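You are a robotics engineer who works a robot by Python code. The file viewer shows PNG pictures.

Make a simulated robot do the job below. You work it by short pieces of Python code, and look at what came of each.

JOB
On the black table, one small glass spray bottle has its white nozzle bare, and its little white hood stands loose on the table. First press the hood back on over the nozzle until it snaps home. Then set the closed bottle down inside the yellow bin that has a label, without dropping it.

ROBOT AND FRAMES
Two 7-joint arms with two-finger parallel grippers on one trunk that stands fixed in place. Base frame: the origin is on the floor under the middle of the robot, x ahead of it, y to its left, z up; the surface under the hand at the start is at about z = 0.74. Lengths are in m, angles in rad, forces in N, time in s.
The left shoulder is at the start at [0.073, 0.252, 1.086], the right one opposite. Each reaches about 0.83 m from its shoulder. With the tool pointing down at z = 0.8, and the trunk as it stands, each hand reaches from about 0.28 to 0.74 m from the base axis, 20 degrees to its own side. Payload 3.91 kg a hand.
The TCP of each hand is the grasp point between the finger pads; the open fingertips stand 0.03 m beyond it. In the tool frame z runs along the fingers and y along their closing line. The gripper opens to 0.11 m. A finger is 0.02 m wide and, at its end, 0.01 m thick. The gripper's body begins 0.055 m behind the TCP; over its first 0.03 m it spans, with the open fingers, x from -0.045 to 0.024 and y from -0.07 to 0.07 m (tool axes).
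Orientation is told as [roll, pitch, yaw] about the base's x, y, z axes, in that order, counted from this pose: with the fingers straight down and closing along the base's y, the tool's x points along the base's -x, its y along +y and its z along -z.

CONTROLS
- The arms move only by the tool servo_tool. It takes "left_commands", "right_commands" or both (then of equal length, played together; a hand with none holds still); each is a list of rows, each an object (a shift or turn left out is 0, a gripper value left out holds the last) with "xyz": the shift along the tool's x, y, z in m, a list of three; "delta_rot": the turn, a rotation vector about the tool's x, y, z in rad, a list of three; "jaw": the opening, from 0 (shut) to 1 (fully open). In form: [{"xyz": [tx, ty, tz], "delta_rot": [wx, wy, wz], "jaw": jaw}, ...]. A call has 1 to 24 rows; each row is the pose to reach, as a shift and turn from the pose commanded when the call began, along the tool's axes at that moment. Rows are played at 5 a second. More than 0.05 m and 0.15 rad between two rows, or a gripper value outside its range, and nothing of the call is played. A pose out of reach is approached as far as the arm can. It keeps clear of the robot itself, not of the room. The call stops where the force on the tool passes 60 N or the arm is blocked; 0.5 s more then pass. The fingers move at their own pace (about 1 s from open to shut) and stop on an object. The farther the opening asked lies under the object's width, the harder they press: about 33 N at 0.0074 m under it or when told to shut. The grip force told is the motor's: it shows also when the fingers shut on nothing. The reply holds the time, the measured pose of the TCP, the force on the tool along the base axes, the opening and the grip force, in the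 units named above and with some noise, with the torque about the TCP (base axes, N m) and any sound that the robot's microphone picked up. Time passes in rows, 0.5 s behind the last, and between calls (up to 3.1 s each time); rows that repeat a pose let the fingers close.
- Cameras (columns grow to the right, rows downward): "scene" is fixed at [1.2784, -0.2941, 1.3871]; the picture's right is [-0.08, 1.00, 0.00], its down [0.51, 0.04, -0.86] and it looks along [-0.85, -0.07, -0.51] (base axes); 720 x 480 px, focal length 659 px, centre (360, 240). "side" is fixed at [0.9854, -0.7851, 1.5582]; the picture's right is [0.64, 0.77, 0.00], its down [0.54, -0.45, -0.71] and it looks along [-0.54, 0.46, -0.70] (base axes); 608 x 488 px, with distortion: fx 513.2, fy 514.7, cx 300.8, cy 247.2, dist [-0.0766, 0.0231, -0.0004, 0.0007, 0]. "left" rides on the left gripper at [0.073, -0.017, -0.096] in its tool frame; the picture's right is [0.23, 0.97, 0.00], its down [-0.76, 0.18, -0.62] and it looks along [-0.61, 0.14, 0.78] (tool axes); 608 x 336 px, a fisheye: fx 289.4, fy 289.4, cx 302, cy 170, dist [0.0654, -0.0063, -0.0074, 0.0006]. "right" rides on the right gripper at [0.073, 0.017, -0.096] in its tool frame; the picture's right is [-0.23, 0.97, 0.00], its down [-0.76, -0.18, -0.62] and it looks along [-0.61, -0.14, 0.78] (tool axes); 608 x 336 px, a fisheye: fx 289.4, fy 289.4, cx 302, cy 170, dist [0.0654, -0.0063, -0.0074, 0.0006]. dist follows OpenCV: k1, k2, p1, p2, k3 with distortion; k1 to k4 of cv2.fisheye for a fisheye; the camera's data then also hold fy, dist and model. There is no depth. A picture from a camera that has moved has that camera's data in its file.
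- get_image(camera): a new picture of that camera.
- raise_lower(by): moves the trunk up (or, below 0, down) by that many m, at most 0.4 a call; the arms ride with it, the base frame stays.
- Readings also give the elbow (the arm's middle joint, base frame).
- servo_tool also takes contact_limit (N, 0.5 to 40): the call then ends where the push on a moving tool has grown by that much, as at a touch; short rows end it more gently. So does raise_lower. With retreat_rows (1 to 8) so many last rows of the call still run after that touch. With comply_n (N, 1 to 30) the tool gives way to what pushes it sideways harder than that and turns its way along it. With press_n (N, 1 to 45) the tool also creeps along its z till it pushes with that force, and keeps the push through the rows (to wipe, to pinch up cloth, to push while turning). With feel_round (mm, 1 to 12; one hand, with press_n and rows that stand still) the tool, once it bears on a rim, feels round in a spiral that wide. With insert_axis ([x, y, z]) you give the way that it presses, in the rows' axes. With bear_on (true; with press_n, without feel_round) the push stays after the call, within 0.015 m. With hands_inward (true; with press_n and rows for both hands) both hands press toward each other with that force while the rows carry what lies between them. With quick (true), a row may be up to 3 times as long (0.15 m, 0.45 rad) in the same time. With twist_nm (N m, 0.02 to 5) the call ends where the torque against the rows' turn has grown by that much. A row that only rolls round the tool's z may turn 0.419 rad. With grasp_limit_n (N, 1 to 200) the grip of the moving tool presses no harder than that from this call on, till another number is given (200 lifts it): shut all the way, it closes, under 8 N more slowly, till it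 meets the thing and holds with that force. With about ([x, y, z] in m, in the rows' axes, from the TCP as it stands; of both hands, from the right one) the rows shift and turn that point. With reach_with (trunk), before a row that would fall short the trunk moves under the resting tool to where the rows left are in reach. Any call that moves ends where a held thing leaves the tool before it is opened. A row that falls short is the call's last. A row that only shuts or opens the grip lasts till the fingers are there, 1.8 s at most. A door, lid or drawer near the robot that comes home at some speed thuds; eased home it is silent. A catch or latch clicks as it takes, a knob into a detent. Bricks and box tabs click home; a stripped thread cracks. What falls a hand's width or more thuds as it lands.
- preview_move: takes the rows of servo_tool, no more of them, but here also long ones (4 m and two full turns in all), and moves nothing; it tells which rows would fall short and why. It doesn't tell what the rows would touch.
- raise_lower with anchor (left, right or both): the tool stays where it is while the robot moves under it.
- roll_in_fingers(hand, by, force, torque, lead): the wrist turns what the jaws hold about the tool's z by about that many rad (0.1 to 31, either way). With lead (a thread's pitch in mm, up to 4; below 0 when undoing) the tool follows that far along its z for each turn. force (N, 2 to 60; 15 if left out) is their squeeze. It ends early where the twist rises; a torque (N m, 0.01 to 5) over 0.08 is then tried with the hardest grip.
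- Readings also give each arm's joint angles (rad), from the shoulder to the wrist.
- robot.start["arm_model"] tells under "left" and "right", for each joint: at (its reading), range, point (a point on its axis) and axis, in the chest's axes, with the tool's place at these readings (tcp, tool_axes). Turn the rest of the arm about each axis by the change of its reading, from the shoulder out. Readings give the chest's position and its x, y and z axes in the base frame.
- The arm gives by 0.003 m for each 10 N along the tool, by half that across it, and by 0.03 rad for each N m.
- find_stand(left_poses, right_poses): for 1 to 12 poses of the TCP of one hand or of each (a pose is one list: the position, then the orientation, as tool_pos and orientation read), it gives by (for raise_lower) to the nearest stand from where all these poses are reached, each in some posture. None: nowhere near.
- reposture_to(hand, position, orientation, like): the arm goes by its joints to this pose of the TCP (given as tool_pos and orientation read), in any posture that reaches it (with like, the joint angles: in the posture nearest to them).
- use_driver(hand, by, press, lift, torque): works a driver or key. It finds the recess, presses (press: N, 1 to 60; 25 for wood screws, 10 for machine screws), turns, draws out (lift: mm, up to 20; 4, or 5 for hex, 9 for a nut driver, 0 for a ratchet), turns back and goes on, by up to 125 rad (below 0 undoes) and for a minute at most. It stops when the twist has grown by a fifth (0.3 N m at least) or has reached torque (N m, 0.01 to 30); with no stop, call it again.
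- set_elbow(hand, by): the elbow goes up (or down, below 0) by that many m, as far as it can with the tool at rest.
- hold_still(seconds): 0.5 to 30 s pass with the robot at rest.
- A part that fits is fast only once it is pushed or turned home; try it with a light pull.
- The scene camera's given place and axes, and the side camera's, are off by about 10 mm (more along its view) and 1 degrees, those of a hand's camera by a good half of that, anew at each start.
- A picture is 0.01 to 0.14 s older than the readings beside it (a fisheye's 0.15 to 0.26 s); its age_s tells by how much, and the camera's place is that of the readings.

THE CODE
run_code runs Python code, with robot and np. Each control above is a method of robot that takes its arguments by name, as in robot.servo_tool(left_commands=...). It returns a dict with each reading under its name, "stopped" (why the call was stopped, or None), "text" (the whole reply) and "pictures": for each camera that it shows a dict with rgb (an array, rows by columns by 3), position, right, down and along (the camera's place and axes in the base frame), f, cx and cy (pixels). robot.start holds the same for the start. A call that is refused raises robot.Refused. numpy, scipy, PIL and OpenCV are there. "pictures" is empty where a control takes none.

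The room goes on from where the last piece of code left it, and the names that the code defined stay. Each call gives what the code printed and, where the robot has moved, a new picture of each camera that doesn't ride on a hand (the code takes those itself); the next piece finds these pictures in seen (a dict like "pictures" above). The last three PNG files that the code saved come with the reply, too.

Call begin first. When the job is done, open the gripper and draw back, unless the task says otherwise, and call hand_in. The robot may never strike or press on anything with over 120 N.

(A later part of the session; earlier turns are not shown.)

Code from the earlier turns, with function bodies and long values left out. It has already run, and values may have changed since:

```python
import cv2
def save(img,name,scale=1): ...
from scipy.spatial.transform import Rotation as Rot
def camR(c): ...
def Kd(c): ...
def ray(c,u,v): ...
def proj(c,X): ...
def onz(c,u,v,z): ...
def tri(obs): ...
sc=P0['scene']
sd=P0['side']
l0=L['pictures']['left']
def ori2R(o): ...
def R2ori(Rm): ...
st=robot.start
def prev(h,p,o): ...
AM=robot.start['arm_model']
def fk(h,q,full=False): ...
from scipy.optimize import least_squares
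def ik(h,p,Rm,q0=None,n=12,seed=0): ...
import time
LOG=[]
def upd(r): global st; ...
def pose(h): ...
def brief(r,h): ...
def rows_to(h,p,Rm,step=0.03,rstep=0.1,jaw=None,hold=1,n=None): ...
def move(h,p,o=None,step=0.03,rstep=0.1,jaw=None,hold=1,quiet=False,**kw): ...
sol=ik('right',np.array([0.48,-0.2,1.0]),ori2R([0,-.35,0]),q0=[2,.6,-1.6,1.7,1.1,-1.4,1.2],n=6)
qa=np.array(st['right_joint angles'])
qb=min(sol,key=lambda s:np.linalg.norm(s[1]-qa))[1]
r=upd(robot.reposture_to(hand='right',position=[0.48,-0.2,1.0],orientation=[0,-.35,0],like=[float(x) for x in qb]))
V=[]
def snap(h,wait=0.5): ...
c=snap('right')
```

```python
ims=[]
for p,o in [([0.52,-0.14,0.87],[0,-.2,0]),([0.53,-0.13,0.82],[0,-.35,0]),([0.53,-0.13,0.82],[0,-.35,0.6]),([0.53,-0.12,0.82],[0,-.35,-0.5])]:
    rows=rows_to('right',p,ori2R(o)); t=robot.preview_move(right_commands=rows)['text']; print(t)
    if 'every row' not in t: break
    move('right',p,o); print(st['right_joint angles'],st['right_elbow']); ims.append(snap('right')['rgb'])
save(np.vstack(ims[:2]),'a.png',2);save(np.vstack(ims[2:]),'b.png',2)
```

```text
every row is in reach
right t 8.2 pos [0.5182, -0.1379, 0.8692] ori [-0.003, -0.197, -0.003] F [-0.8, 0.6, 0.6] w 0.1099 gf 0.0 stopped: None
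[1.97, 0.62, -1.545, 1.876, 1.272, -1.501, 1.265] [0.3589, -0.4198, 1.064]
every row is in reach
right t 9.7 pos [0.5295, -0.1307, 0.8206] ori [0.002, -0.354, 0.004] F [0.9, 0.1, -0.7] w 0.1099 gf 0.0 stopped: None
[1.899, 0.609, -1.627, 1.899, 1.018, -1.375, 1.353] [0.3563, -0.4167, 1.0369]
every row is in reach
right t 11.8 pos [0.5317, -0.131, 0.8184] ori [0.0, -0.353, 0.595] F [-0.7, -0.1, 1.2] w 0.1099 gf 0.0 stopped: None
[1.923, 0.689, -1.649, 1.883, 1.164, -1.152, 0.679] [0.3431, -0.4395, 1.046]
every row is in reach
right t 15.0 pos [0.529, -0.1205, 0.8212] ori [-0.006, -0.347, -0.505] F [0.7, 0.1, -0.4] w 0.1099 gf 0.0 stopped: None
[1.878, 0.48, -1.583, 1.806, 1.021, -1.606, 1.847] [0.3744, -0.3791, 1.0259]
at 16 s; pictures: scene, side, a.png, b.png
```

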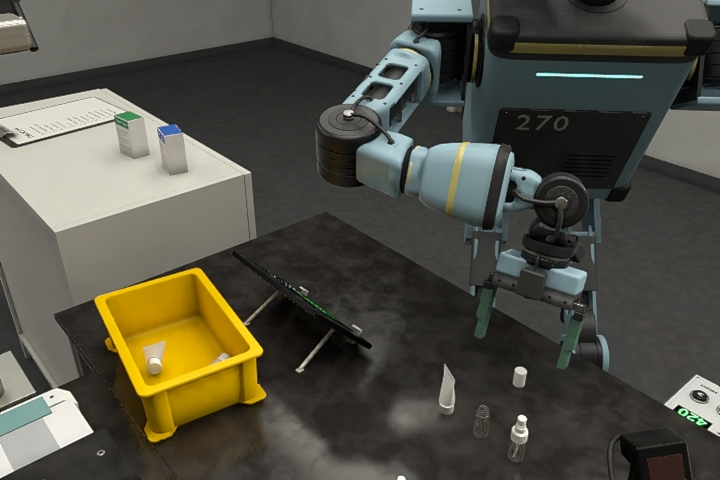

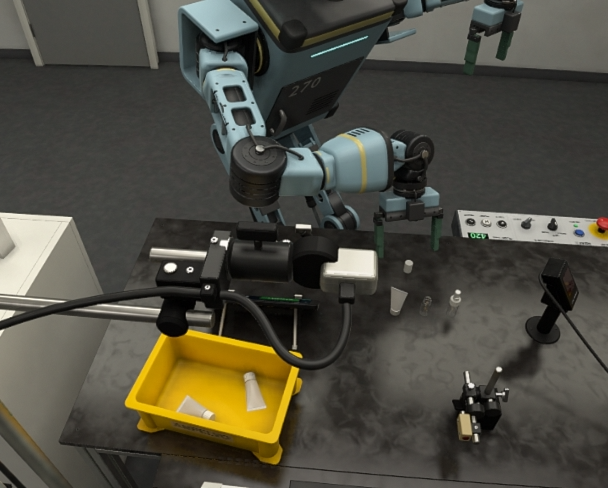

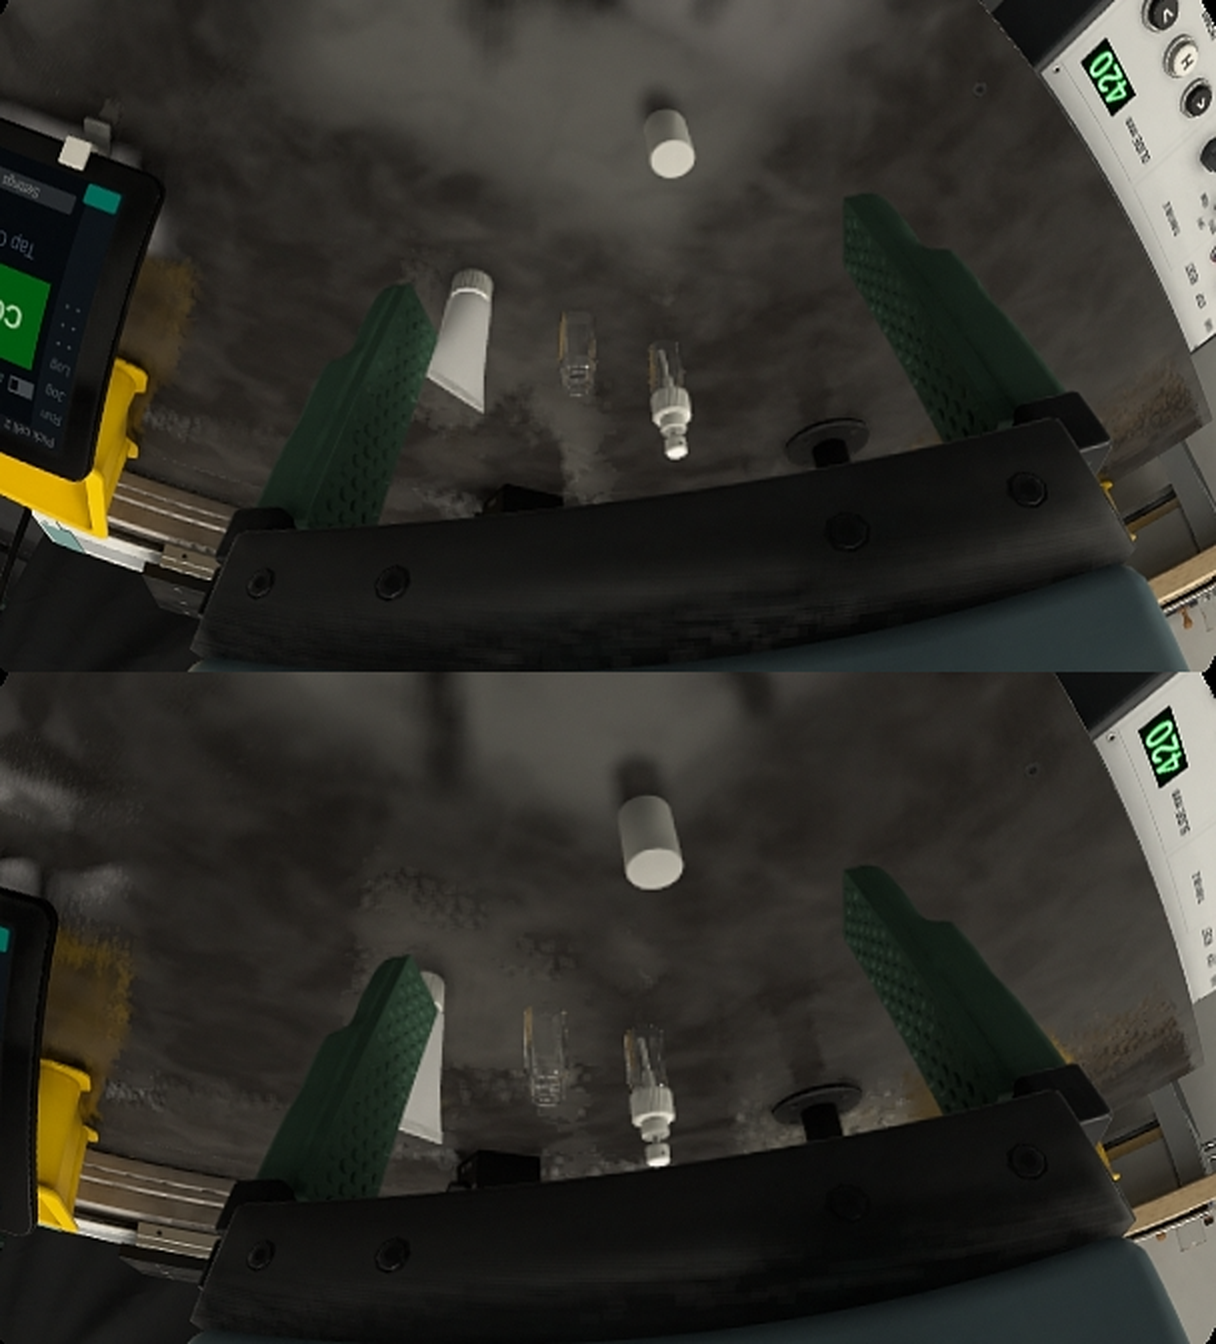

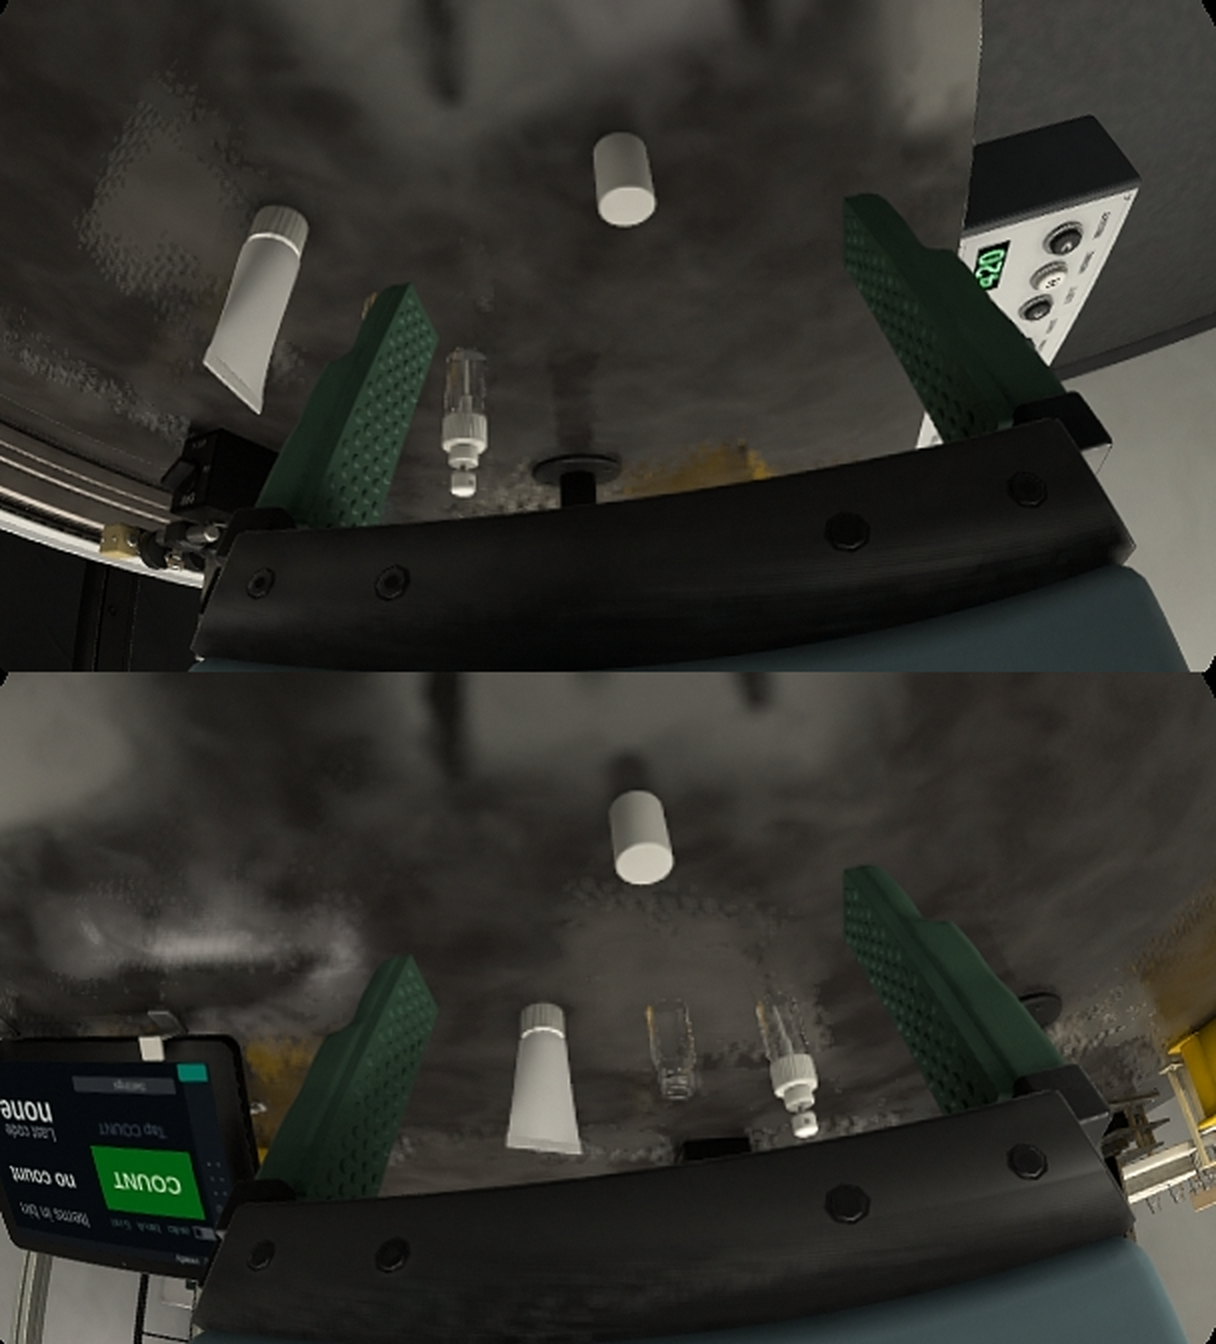

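```python
ims=[]
move('right',[0.54,-0.13,0.87],[0,-.35,-0.4])
for p,o in [([0.66,-0.14,0.865],[0,-.35,-0.5]),([0.67,-0.15,0.86],[0,-.35,0]),([0.675,-0.16,0.865],[0,-.35,0.7]),([0.65,-0.16,0.87],[0,-.1,0.2])]:
    rows=rows_to('right',p,ori2R(o)); t=robot.preview_move(right_commands=rows)['text']; print(t)
    if 'every row' not in t: break
    move('right',p,o); print(st['right_joint angles'],st['right_elbow']); ims.append(snap('right')['rgb'])
save(np.vstack(ims[:2]),'a.png',2);save(np.vstack(ims[2:]),'b.png',2)
```

```text
right t 16.4 pos [0.5388, -0.1322, 0.8701] ori [0.006, -0.348, -0.403] F [0.7, 0.3, 0.2] w 0.1099 gf 0.0 stopped: None
every row is in reach
right t 17.9 pos [0.6624, -0.1385, 0.8655] ori [-0.001, -0.355, -0.493] F [-0.4, 0.5, 0.6] w 0.1099 gf 0.0 stopped: None
[1.967, 0.332, -1.517, 1.248, 1.101, -1.489, 1.428] [0.3904, -0.3333, 1.0554]
every row is in reach
right t 19.8 pos [0.6697, -0.1492, 0.8605] ori [0.003, -0.347, -0.002] F [0.5, 0.6, -0.2] w 0.1099 gf 0.0 stopped: None
[1.963, 0.431, -1.515, 1.297, 1.185, -1.312, 0.904] [0.3849, -0.366, 1.0556]
every row is in reach
right t 22.3 pos [0.6767, -0.1588, 0.8645] ori [0.0, -0.348, 0.703] F [-0.4, -0.3, -0.4] w 0.1099 gf 0.0 stopped: None
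[1.932, 0.485, -1.447, 1.213, 1.412, -1.218, 0.017] [0.3749, -0.3825, 1.0525]
every row is in reach
right t 24.6 pos [0.6486, -0.16, 0.8712] ori [-0.001, -0.104, 0.197] F [-0.6, -0.4, 1.1] w 0.1099 gf 0.2 stopped: None
[1.993, 0.405, -1.503, 1.175, 1.417, -1.475, 0.574] [0.3871, -0.3567, 1.0646]
at 25 s; pictures: scene, side, a.png, b.png
```

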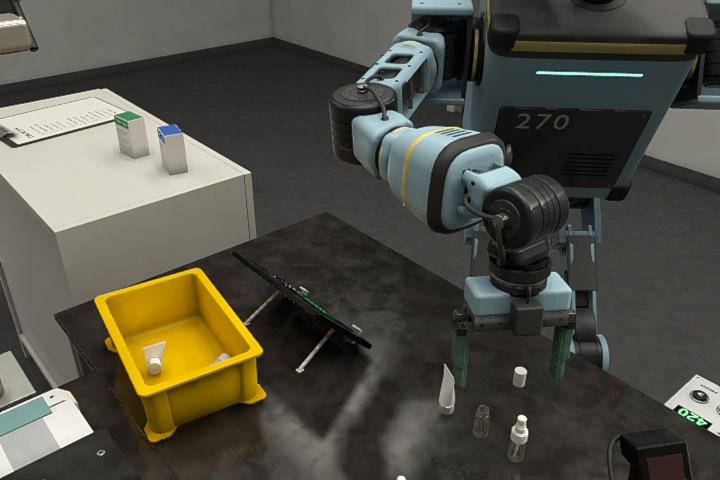

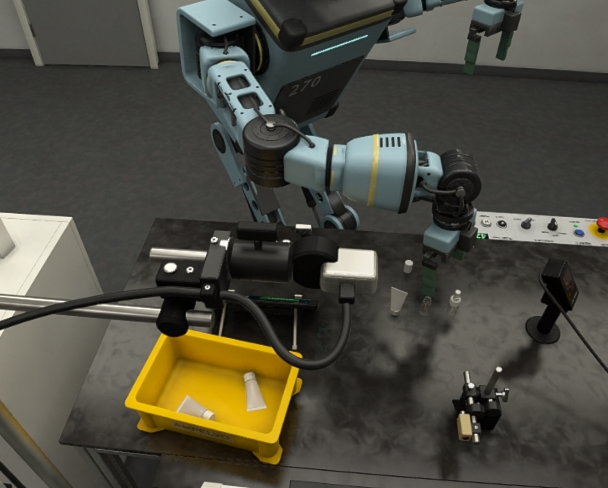

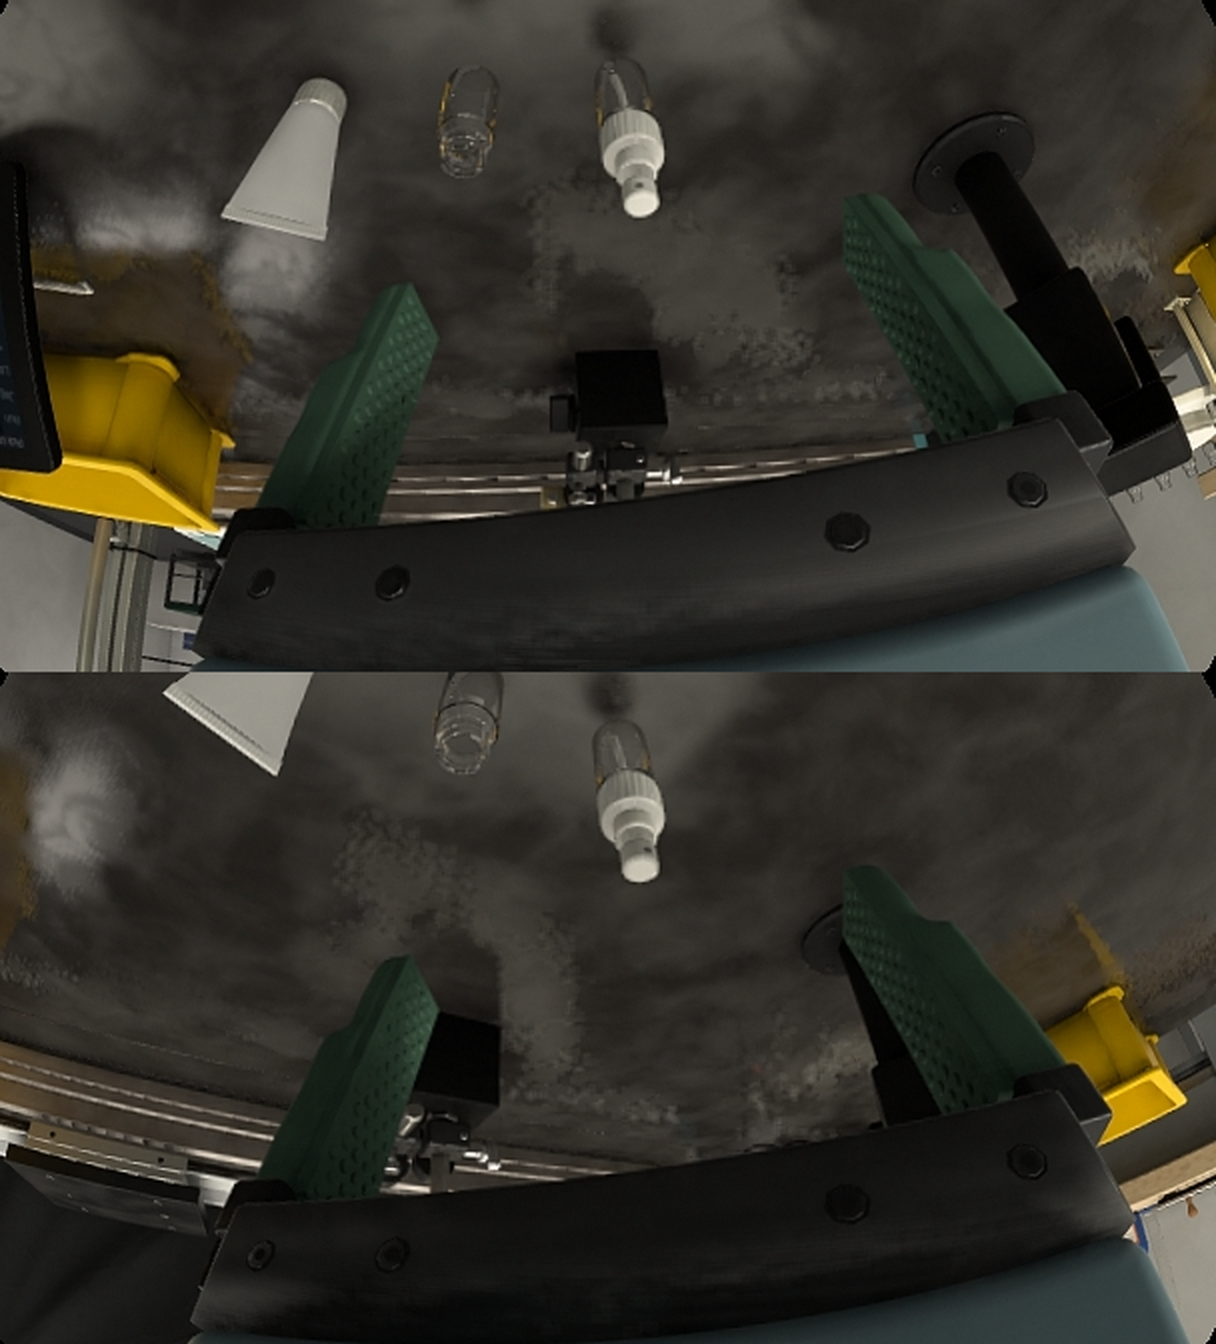

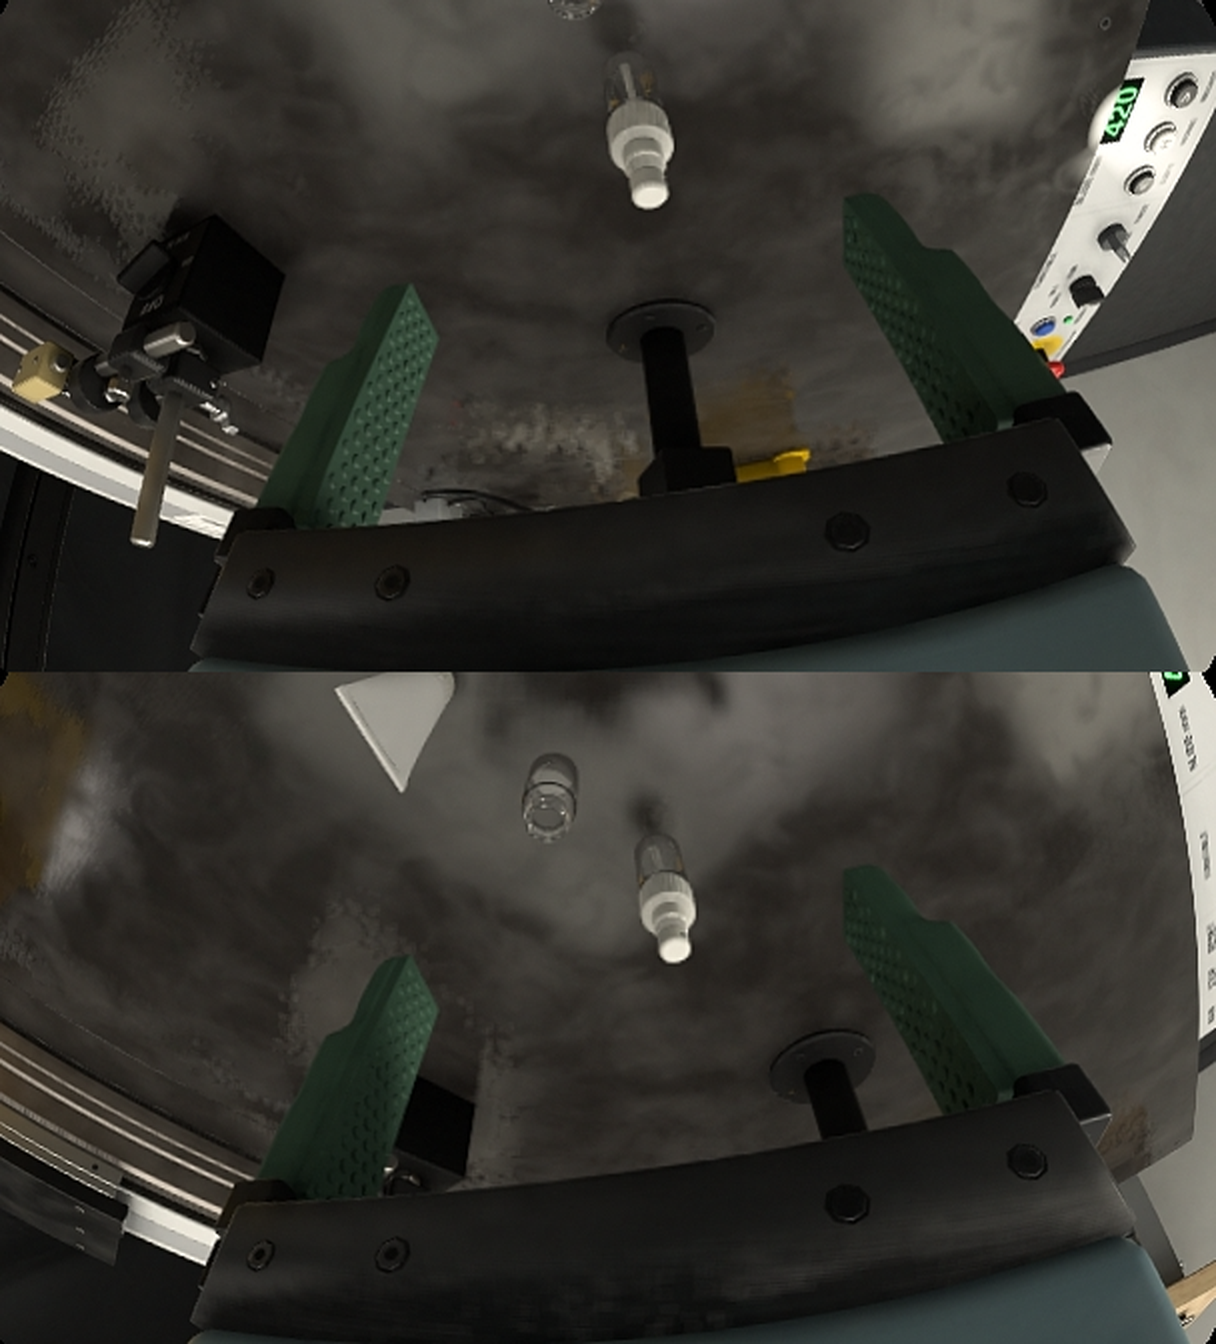

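```python
obs={0:{'hood':(746,14),'noz':(737,234),'tR':(606,194)},
1:{'hood':(673,159),'noz':(676,452),'tR':(484,412),'tL':(427,373),'hole':(980,89),'scr':(1057,70)},
2:{'hood':(654,197),'noz':(658,489),'tR':(441,471),'hole':(1033,99),'scr':(1111,66)},
3:{'hood':(627,206),'noz':(463,491),'tL':(204,362),'tR':(260,414)},
4:{'hood':(643,191),'noz':(806,460),'tL':(506,473),'tR':(582,481)},
5:{'noz':(642,203),'tL':(221,215),'tR':(325,240)},
6:{'noz':(640,196),'tL':(163,20),'tR':(277,103)},
7:{'noz':(650,195),'hole':(1105,23)},
8:{'noz':(675,277),'tL':(335,17),'tR':(403,121)}}
names=['hood','noz','tR','tL','hole','scr']
def corr(c,x):
    Rc=camR(c); Rn=Rot.from_rotvec(x[3:6]).as_matrix()@Rc
    d=dict(c); d['position']=np.array(c['position'])+Rc.T@x[:3]; d['right'],d['down'],d['along']=Rn; return d
X0={n:tri([(V[i],o[n][0]/2-.5,o[n][1]/2-.5) for i,o in obs.items() if n in o]) for n in names}
print(X0)
def res(x):
    out=[]
    for i,o in obs.items():
        c=corr(V[i],x)
        for n,uv in o.items():
            k=names.index(n); out+=list(proj(c,x[6+3*k:9+3*k])-(np.array(uv)/2-.5))
    return np.r_[np.array(out)/0.6,x[:3]/0.005,x[3:6]/0.01]
s=least_squares(res,np.r_[np.zeros(6),np.concatenate([X0[n][0] for n in names])])
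cov=np.linalg.inv(s.jac.T@s.jac);sg=np.sqrt(np.diag(cov))
print(s.x[:6],sg[:6]);print(np.round(s.fun*0.6,1))
for k,n in enumerate(names):print(n,s.x[6+3*k:9+3*k],sg[6+3*k:9+3*k])
HE={'right':s.x[:6].copy(),'left':np.zeros(6)}
for c in V:
    p,Rm=c['tool'];print(Rm.T@(c['position']-p),(camR(c)@Rm).ravel())
def crop(c,u,v,w=40,h=50,s=8):
    M=np.array([[s,0,-(u-w)*s],[0,s,-(v-h)*s]],float)
    return cv2.warpAffine(c['rgb'],M,(2*w*s,2*h*s),flags=cv2.INTER_CUBIC)
save(np.hstack([crop(V[i],315,70,25,50) for i in (5,6,7)]+[crop(V[3],232,215,25,50)]),'a.png')
```

```text
{'hood': (array([ 0.5443, -0.113 ,  0.7691]), [0.0003, 0.0003, 0.0006, 0.0023, 0.0018]), 'noz': (array([ 0.6825, -0.1347,  0.8094]), [0.0008, 0.0011, 0.0012, 0.0023, 0.002, 0.0031, 0.0002, 0.001, 0.0003]), 'tR': (array([ 0.6244, -0.2122,  0.8078]), [0.001, 0.0007, 0.0005, 0.0012, 0.0014, 0.0027, 0.0006, 0.0007]), 'tL': (array([ 0.5929, -0.2245,  0.8077]), [0.0013, 0.001, 0.0014, 0.0025, 0.0009, 0.0008]), 'hole': (array([0.5484, 0.0209, 0.7465]), [0.0005, 0.0006, 0.0001]), 'scr': (array([0.5584, 0.0871, 0.7169]), [0.0005, 0.0005])}
[-0.0047 -0.0024 -0.0012  0.0064  0.0007  0.0038] [0.0005 0.0009 0.0006 0.0018 0.0017 0.0018]
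[ 0.   0.4 -0.2  0.4  0.5  0.3 -0.1  0.1  0.7  0.1  0.5  0.2  0.6  1.1
 -0.1  1.  -0.4  0.4  0.5 -0.8  0.7  0.1  0.6  0.3  0.4 -0.5  0.3 -0.3
 -0.3  0.4 -1.5 -0.6 -0.9 -0.6 -1.1 -0.5 -0.4  0.1 -0.  -1.7  0.6 -0.8
  0.2 -0.7 -1.3 -0.1 -1.6  0.  -1.2 -0.6  0.7  1.7  0.9  1.2  0.7  1.4
  0.9 -0.4 -0.1 -0.5 -0.1  0.2  0.5 -0.9 -0.  -0.8 -0.6 -0.3 -0.1  0.4
  0.   0.2]
hood [ 0.5441 -0.1176  0.7656] [0.0004 0.0004 0.0011]
noz [ 0.6822 -0.1392  0.8076] [0.0003 0.0004 0.0011]
tR [ 0.6218 -0.2165  0.8076] [0.0004 0.0004 0.001 ]
tL [ 0.5902 -0.2285  0.8076] [0.0004 0.0004 0.0011]
hole [0.5487 0.0194 0.7412] [0.0006 0.0007 0.0014]
scr [0.5568 0.0835 0.7139] [0.0023 0.0036 0.0034]
[ 0.0728  0.0198 -0.0945] [-0.2285  0.9735 -0.0017 -0.7608 -0.1797 -0.6236 -0.6075 -0.1412  0.7818]
[ 0.0728  0.0187 -0.0941] [-0.2259  0.9742  0.0003 -0.7604 -0.1762 -0.6253 -0.6091 -0.1415  0.7804]
[ 0.0711  0.0184 -0.0936] [-0.2262  0.9741 -0.0034 -0.7629 -0.1793 -0.6212 -0.6057 -0.1379  0.7837]
[ 0.07    0.0183 -0.096 ] [-0.2267  0.974  -0.0029 -0.7603 -0.1789 -0.6245 -0.6087 -0.1394  0.781 ]
[ 0.073   0.0193 -0.0963] [-0.2272  0.9739 -0.0019 -0.7611 -0.1787 -0.6234 -0.6074 -0.1403  0.7819]
[ 0.0731  0.0198 -0.0955] [-0.228   0.9737 -0.0013 -0.7627 -0.1794 -0.6213 -0.6053 -0.1406  0.7836]
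[ 0.0722  0.0195 -0.0956] [-0.2259  0.9742 -0.0024 -0.7621 -0.1783 -0.6224 -0.6068 -0.1387  0.7826]
[ 0.0711  0.0184 -0.0954] [-0.2268  0.9739 -0.0005 -0.7618 -0.1777 -0.6231 -0.607  -0.141   0.7822]
[ 0.0718  0.0192 -0.095 ] [-0.2275  0.9738  0.0018 -0.7618 -0.1769 -0.6233 -0.6067 -0.1431  0.782 ]
at 25 s; pictures: a.png
```

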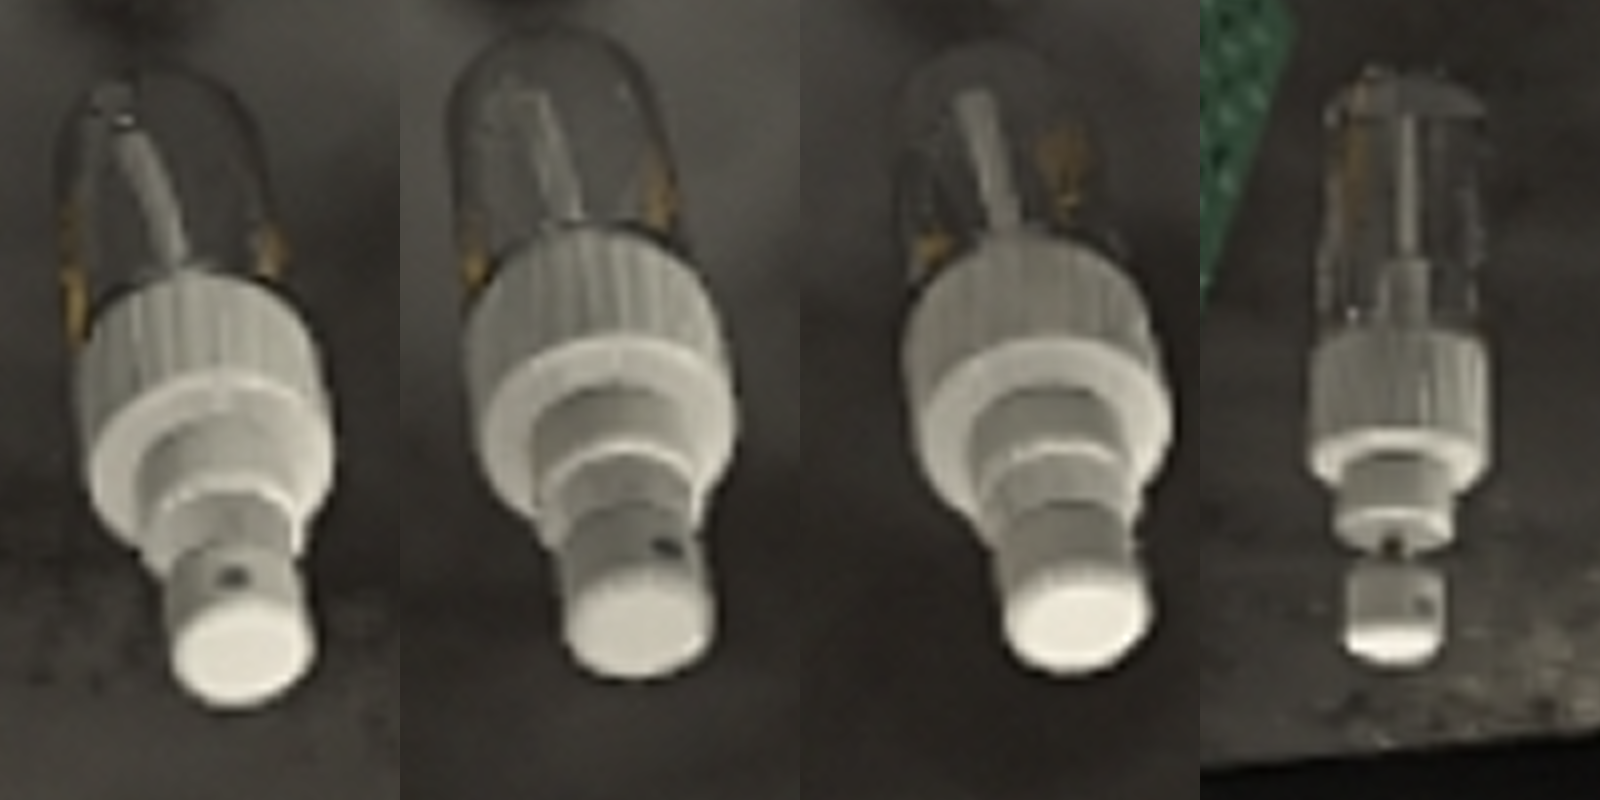

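```python
MR={'right':np.array([[-0.2265,0.974,0],[-0.7611,-0.177,-0.624],[-0.6078,-0.1413,0.7814]]),'left':np.array([[0.2265,0.974,0],[-0.7611,0.177,-0.624],[-0.6078,0.1413,0.7814]])}
for h in MR: MR[h]=Rot.from_matrix(MR[h]).as_matrix()
MP={'right':np.array([.073,.017,-.096]),'left':np.array([.073,-.017,-.096])}
def fromtool(c):
    p,Rm=c['tool'];d=dict(c);d['position']=p+Rm@MP[c['hand']];d['right'],d['down'],d['along']=MR[c['hand']]@Rm.T;return d
V2=[fromtool(c) for c in V]
def res2(x):
    out=[]
    for i,o in obs.items():
        c=corr(V2[i],x)
        for n,uv in o.items():
            k=names.index(n); out+=list(proj(c,x[6+3*k:9+3*k])-(np.array(uv)/2-.5))
    return np.r_[np.array(out)/0.6,x[:3]/0.005,x[3:6]/0.01]
s2=least_squares(res2,s.x)
print(s.cost,s2.cost,s2.x[:6]);print(np.round(s2.fun*0.6,1))
for k,n in enumerate(names):print(n,s2.x[6+3*k:9+3*k])
for i in range(8):
    r=upd(robot.hold_still(seconds=0.5)); c=robot.get_image(camera='right')['pictures']['right']
    print(r['right_tool_pos'],r['right_orientation'],c['position'],c['along'],r['right_ft_force'],r['right_wrist_torque'])
```

```text
48.600742414948904 49.378137284634995 [-0.0055 -0.0057  0.0008  0.0012  0.0048  0.0016]
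[ 0.3  0.5  0.3  0.5  0.8 -0.  -1.1  0.2  0.4 -0.2 -0.1 -0.2 -0.   0.2
 -0.3  1.  -0.5  0.5 -0.3 -2.   0.6 -1.3  0.7 -1.5  0.2 -0.8  0.5 -0.4
  0.3  1.4 -0.6  1.1 -0.8  0.  -0.7  0.8  0.4  0.4  0.3 -0.8  0.1 -0.1
 -0.1  0.3 -0.8  0.  -0.8 -0.3 -0.6 -0.7  0.8  1.7  0.8  0.7  0.5  1.1
  0.8 -1.6  0.2  0.1 -1.   0.5  0.3 -0.5 -0.4 -0.6 -0.7 -0.7  0.1  0.1
  0.3  0.1]
hood [ 0.5436 -0.1209  0.7593]
noz [ 0.6814 -0.1429  0.8026]
tR [ 0.62   -0.2205  0.8029]
tL [ 0.5881 -0.2326  0.8027]
hole [0.5485 0.0187 0.7355]
scr [0.5567 0.0836 0.7081]
[0.6487, -0.1598, 0.8712] [-0.001, -0.104, 0.198] [ 0.5651 -0.1568  0.9581] [ 0.6996 -0.0069 -0.7145] [-0.9, 0.2, -0.1] [0.01, -0.02, 0.03]
[0.6487, -0.1598, 0.8712] [-0.001, -0.104, 0.198] [ 0.5652 -0.1568  0.9581] [ 0.6996 -0.007  -0.7145] [-0.7, 0.0, -0.1] [0.01, 0.0, 0.0]
[0.6487, -0.1598, 0.8712] [-0.001, -0.104, 0.198] [ 0.5652 -0.1568  0.9581] [ 0.6996 -0.007  -0.7145] [0.9, 0.3, -0.1] [0.0, 0.01, 0.0]
[0.6487, -0.1598, 0.8712] [-0.001, -0.104, 0.198] [ 0.5652 -0.1568  0.9581] [ 0.6996 -0.007  -0.7145] [0.7, -0.7, 0.1] [-0.03, 0.01, -0.02]
[0.6487, -0.1598, 0.8712] [-0.001, -0.104, 0.198] [ 0.5652 -0.1568  0.9581] [ 0.6996 -0.007  -0.7145] [-1.4, -0.4, -0.2] [0.02, 0.05, -0.02]
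[0.6487, -0.1598, 0.8712] [-0.001, -0.104, 0.198] [ 0.5652 -0.1568  0.9581] [ 0.6996 -0.0069 -0.7145] [0.0, -0.4, -0.1] [0.0, -0.01, -0.01]
[0.6487, -0.1598, 0.8712] [-0.001, -0.104, 0.198] [ 0.5652 -0.1568  0.9581] [ 0.6996 -0.007  -0.7145] [0.3, 0.4, -0.6] [0.03, -0.01, -0.01]
[0.6487, -0.1598, 0.8712] [-0.001, -0.104, 0.198] [ 0.5652 -0.1568  0.9581] [ 0.6996 -0.007  -0.7145] [1.0, 0.1, 0.5] [0.0, 0.0, -0.02]
at 29 s; pictures: scene, side
```

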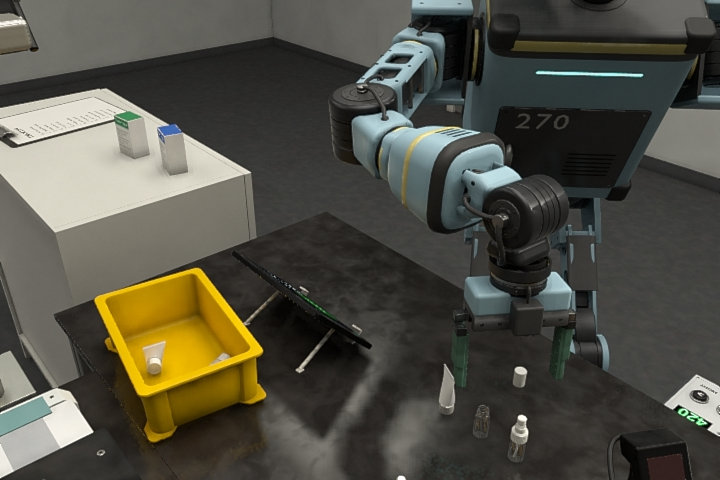

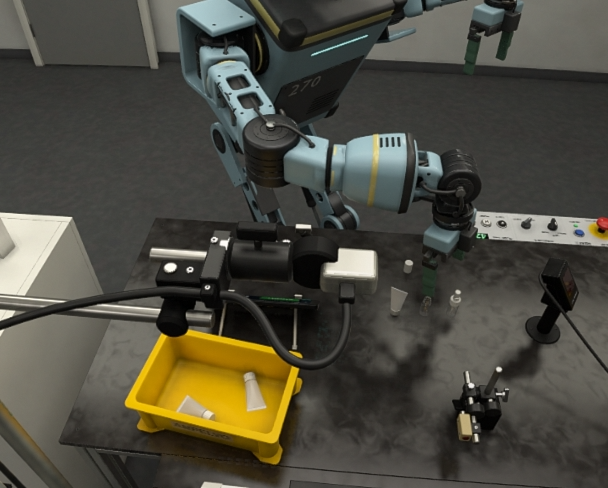

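```python
def mk(VV,free):
    def f(x):
        out=[]
        for i,o in obs.items():
            c=corr(VV[i],x); c['f']=c['f']*(1+x[-3]);c['fy']=c['f'];c['cx']+=x[-2];c['cy']+=x[-1]
            for n,uv in o.items():
                k=names.index(n); out+=list(proj(c,x[6+3*k:9+3*k])-(np.array(uv)/2-.5))
        return np.r_[np.array(out)/0.6,x[:3]/0.005,x[3:6]/0.01,x[-3]/0.03,x[-2:]/5]
    return f
for VV in (V,V2):
    s3=least_squares(mk(VV,1),np.r_[s.x,0,0,0]);print(s3.cost,s3.x[:6],s3.x[-3:],s3.x[6:-3].reshape(-1,3)[[0,1,4]])
def circ(C,r,n=48,ax=np.eye(3)):
    t=np.linspace(0,2*np.pi,n);return np.array(C)+r*(np.outer(np.cos(t),ax[0])+np.outer(np.sin(t),ax[1]))
def over(c,curves,u,v,w=25,h=50,s=8):
    im=crop(c,u,v,w,h,s).copy()
    for cv,col in curves:
        q=(np.atleast_2d(proj(c,cv))-[u-w,v-h])*s
        cv2.polylines(im,[np.round(q*16).astype(np.int32)],False,col,1,cv2.LINE_AA,4)
    return im
H=s.x[6:9];N=s.x[9:12]
red=(255,0,0)
def bottle(N): return [(circ(N+[0,0,-dz],r),red) for dz,r in [(0,.0048),(.008,.0048),(.0135,.0058),(.020,.0058),(.020,.0092),(.034,.0092),(.067,.0095)]]
def hood(H): return [(circ(H+[0,0,-dz],r),(0,255,0)) for dz,r in [(0,.0078),(.023,.0078)]]
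ims=[]
for i in (5,6,7,3):
    c=corr(V[i],s.x);u,v=proj(c,N-[0,0,.03]);ims.append(over(c,bottle(N),u,v))
save(np.hstack(ims),'a.png')
ims=[]
for i in (1,2,3,4):
    c=corr(V[i],s.x);u,v=proj(c,H-[0,0,.012]);ims.append(over(c,hood(H),u,v,25,30))
save(np.hstack(ims),'b.png')
```

```text
47.78441975788732 [-0.0048 -0.0023 -0.0005  0.0105  0.0071  0.0043] [-0.0027 -2.0096  1.2942] [[ 0.5441 -0.1176  0.7658]
 [ 0.6823 -0.1391  0.8076]
 [ 0.5487  0.0193  0.7413]]
48.720762418359264 [-0.0056 -0.0056  0.001   0.002   0.0123  0.002 ] [-0.0006 -2.3596  0.3048] [[ 0.5436 -0.1209  0.7595]
 [ 0.6814 -0.1429  0.8026]
 [ 0.5486  0.0187  0.7356]]
at 29 s; pictures: a.png, b.png
```

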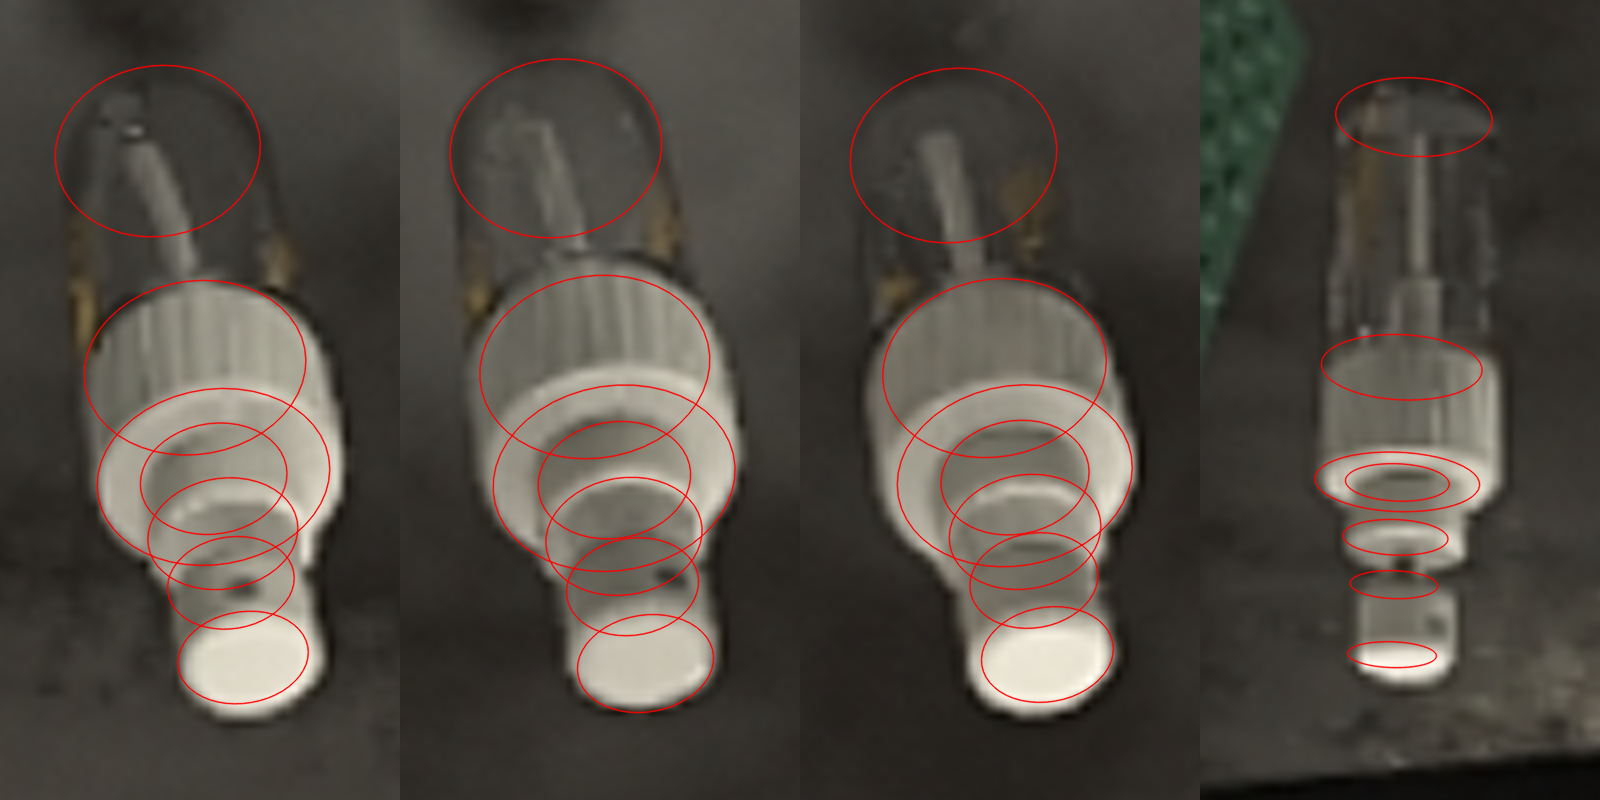

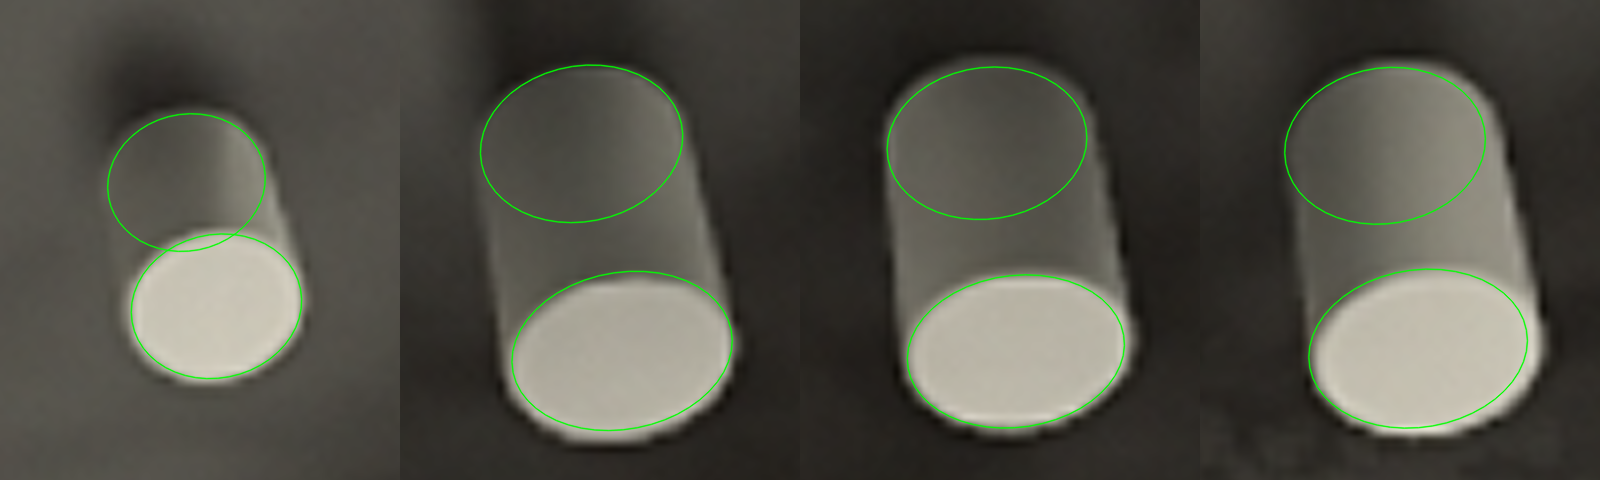

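```python
O=[0,-.35,0];RO=ori2R(O)
move('right',[0.50,-0.15,0.86],O,jaw=0.15)
move('right',[0.49,-0.15,0.79],O,hold=2)
c=snap('right');cfing=c;save(c['rgb'],'a.png',2)
r=move('right',[0.49,-0.15,0.76],O,step=0.002,hold=0,contact_limit=3)
print(r['text'])
r=upd(robot.hold_still(seconds=1));brief(r,'right')
c=snap('right',0);ctouch=c;print(c['position'])
move('right',pose('right')[0]+[0,0,0.03],O)
```

```text
right t 30.8 pos [0.4979, -0.1507, 0.8605] ori [0.002, -0.351, -0.001] F [-0.3, 0.3, 0.1] w 0.0163 gf 0.1 stopped: None
right t 31.9 pos [0.4888, -0.1488, 0.7911] ori [-0.001, -0.349, 0.001] F [0.0, 1.1, 0.2] w 0.0163 gf 0.0 stopped: None
right t 35.2 pos [0.4915, -0.1493, 0.7731] ori [-0.001, -0.349, 0.001] F [-0.4, 0.1, 0.5] w 0.0163 gf 0.1 stopped: stopped in row 11 (right hand): the force on the tool changed by as much as was asked; the commanded pose now lies on the row's line, as far along as the tool got
t: 35.2
left_tool_pos: [0.4203, 0.199, 1.098]
left_orientation: [-0.001, -0.002, 0.002]
left_ft_force: [0.0, -0.2, -0.2]
left_wrist_torque: [-0.01, 0.02, 0.0]
left_grip_width: 0.11
left_gripper_force: 0.1
left_joint angles: [2.491, 0.801, -1.438, 1.979, -1.14, 1.831, -1.887]
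left_elbow: [0.3034, 0.4677, 1.1995]
right_tool_pos: [0.4915, -0.1493, 0.7731]
right_orientation: [-0.001, -0.349, 0.001]
right_ft_force: [-0.4, 0.1, 0.5]
right_wrist_torque: [-0.01, 0.04, 0.02]
right_grip_width: 0.0163
right_gripper_force: 0.1
right_joint angles: [1.794, 0.681, -1.676, 1.993, 0.883, -1.339, 1.421]
right_elbow: [0.3344, -0.4385, 1.0091]
right joints allow a turn about the tool's z of: [2.967, -4.887]
trunk travel left (down, up): [-0.361, 0.154]
chest position: [0.0534, 0.0003, 1.1066]
chest axes: [[0.8659, 0.0, -0.5003], [0.0, 1.0, 0.0], [0.5003, 0.0, 0.8659]]
stopped in row 11 (right hand): the force on the tool changed by as much as was asked; the commanded pose now lies on the row's line, as far along as the tool got
right t 36.2 pos [0.4916, -0.1495, 0.773] ori [-0.001, -0.349, 0.001] F [0.8, 0.5, -0.3] w 0.0163 gf 0.1 stopped: None
[ 0.3924 -0.1314  0.8368]
right t 36.9 pos [0.4929, -0.1527, 0.8025] ori [-0.001, -0.349, 0.001] F [0.1, 0.3, 0.4] w 0.0163 gf 0.1 stopped: None
at 37 s; pictures: scene, side, a.png
```

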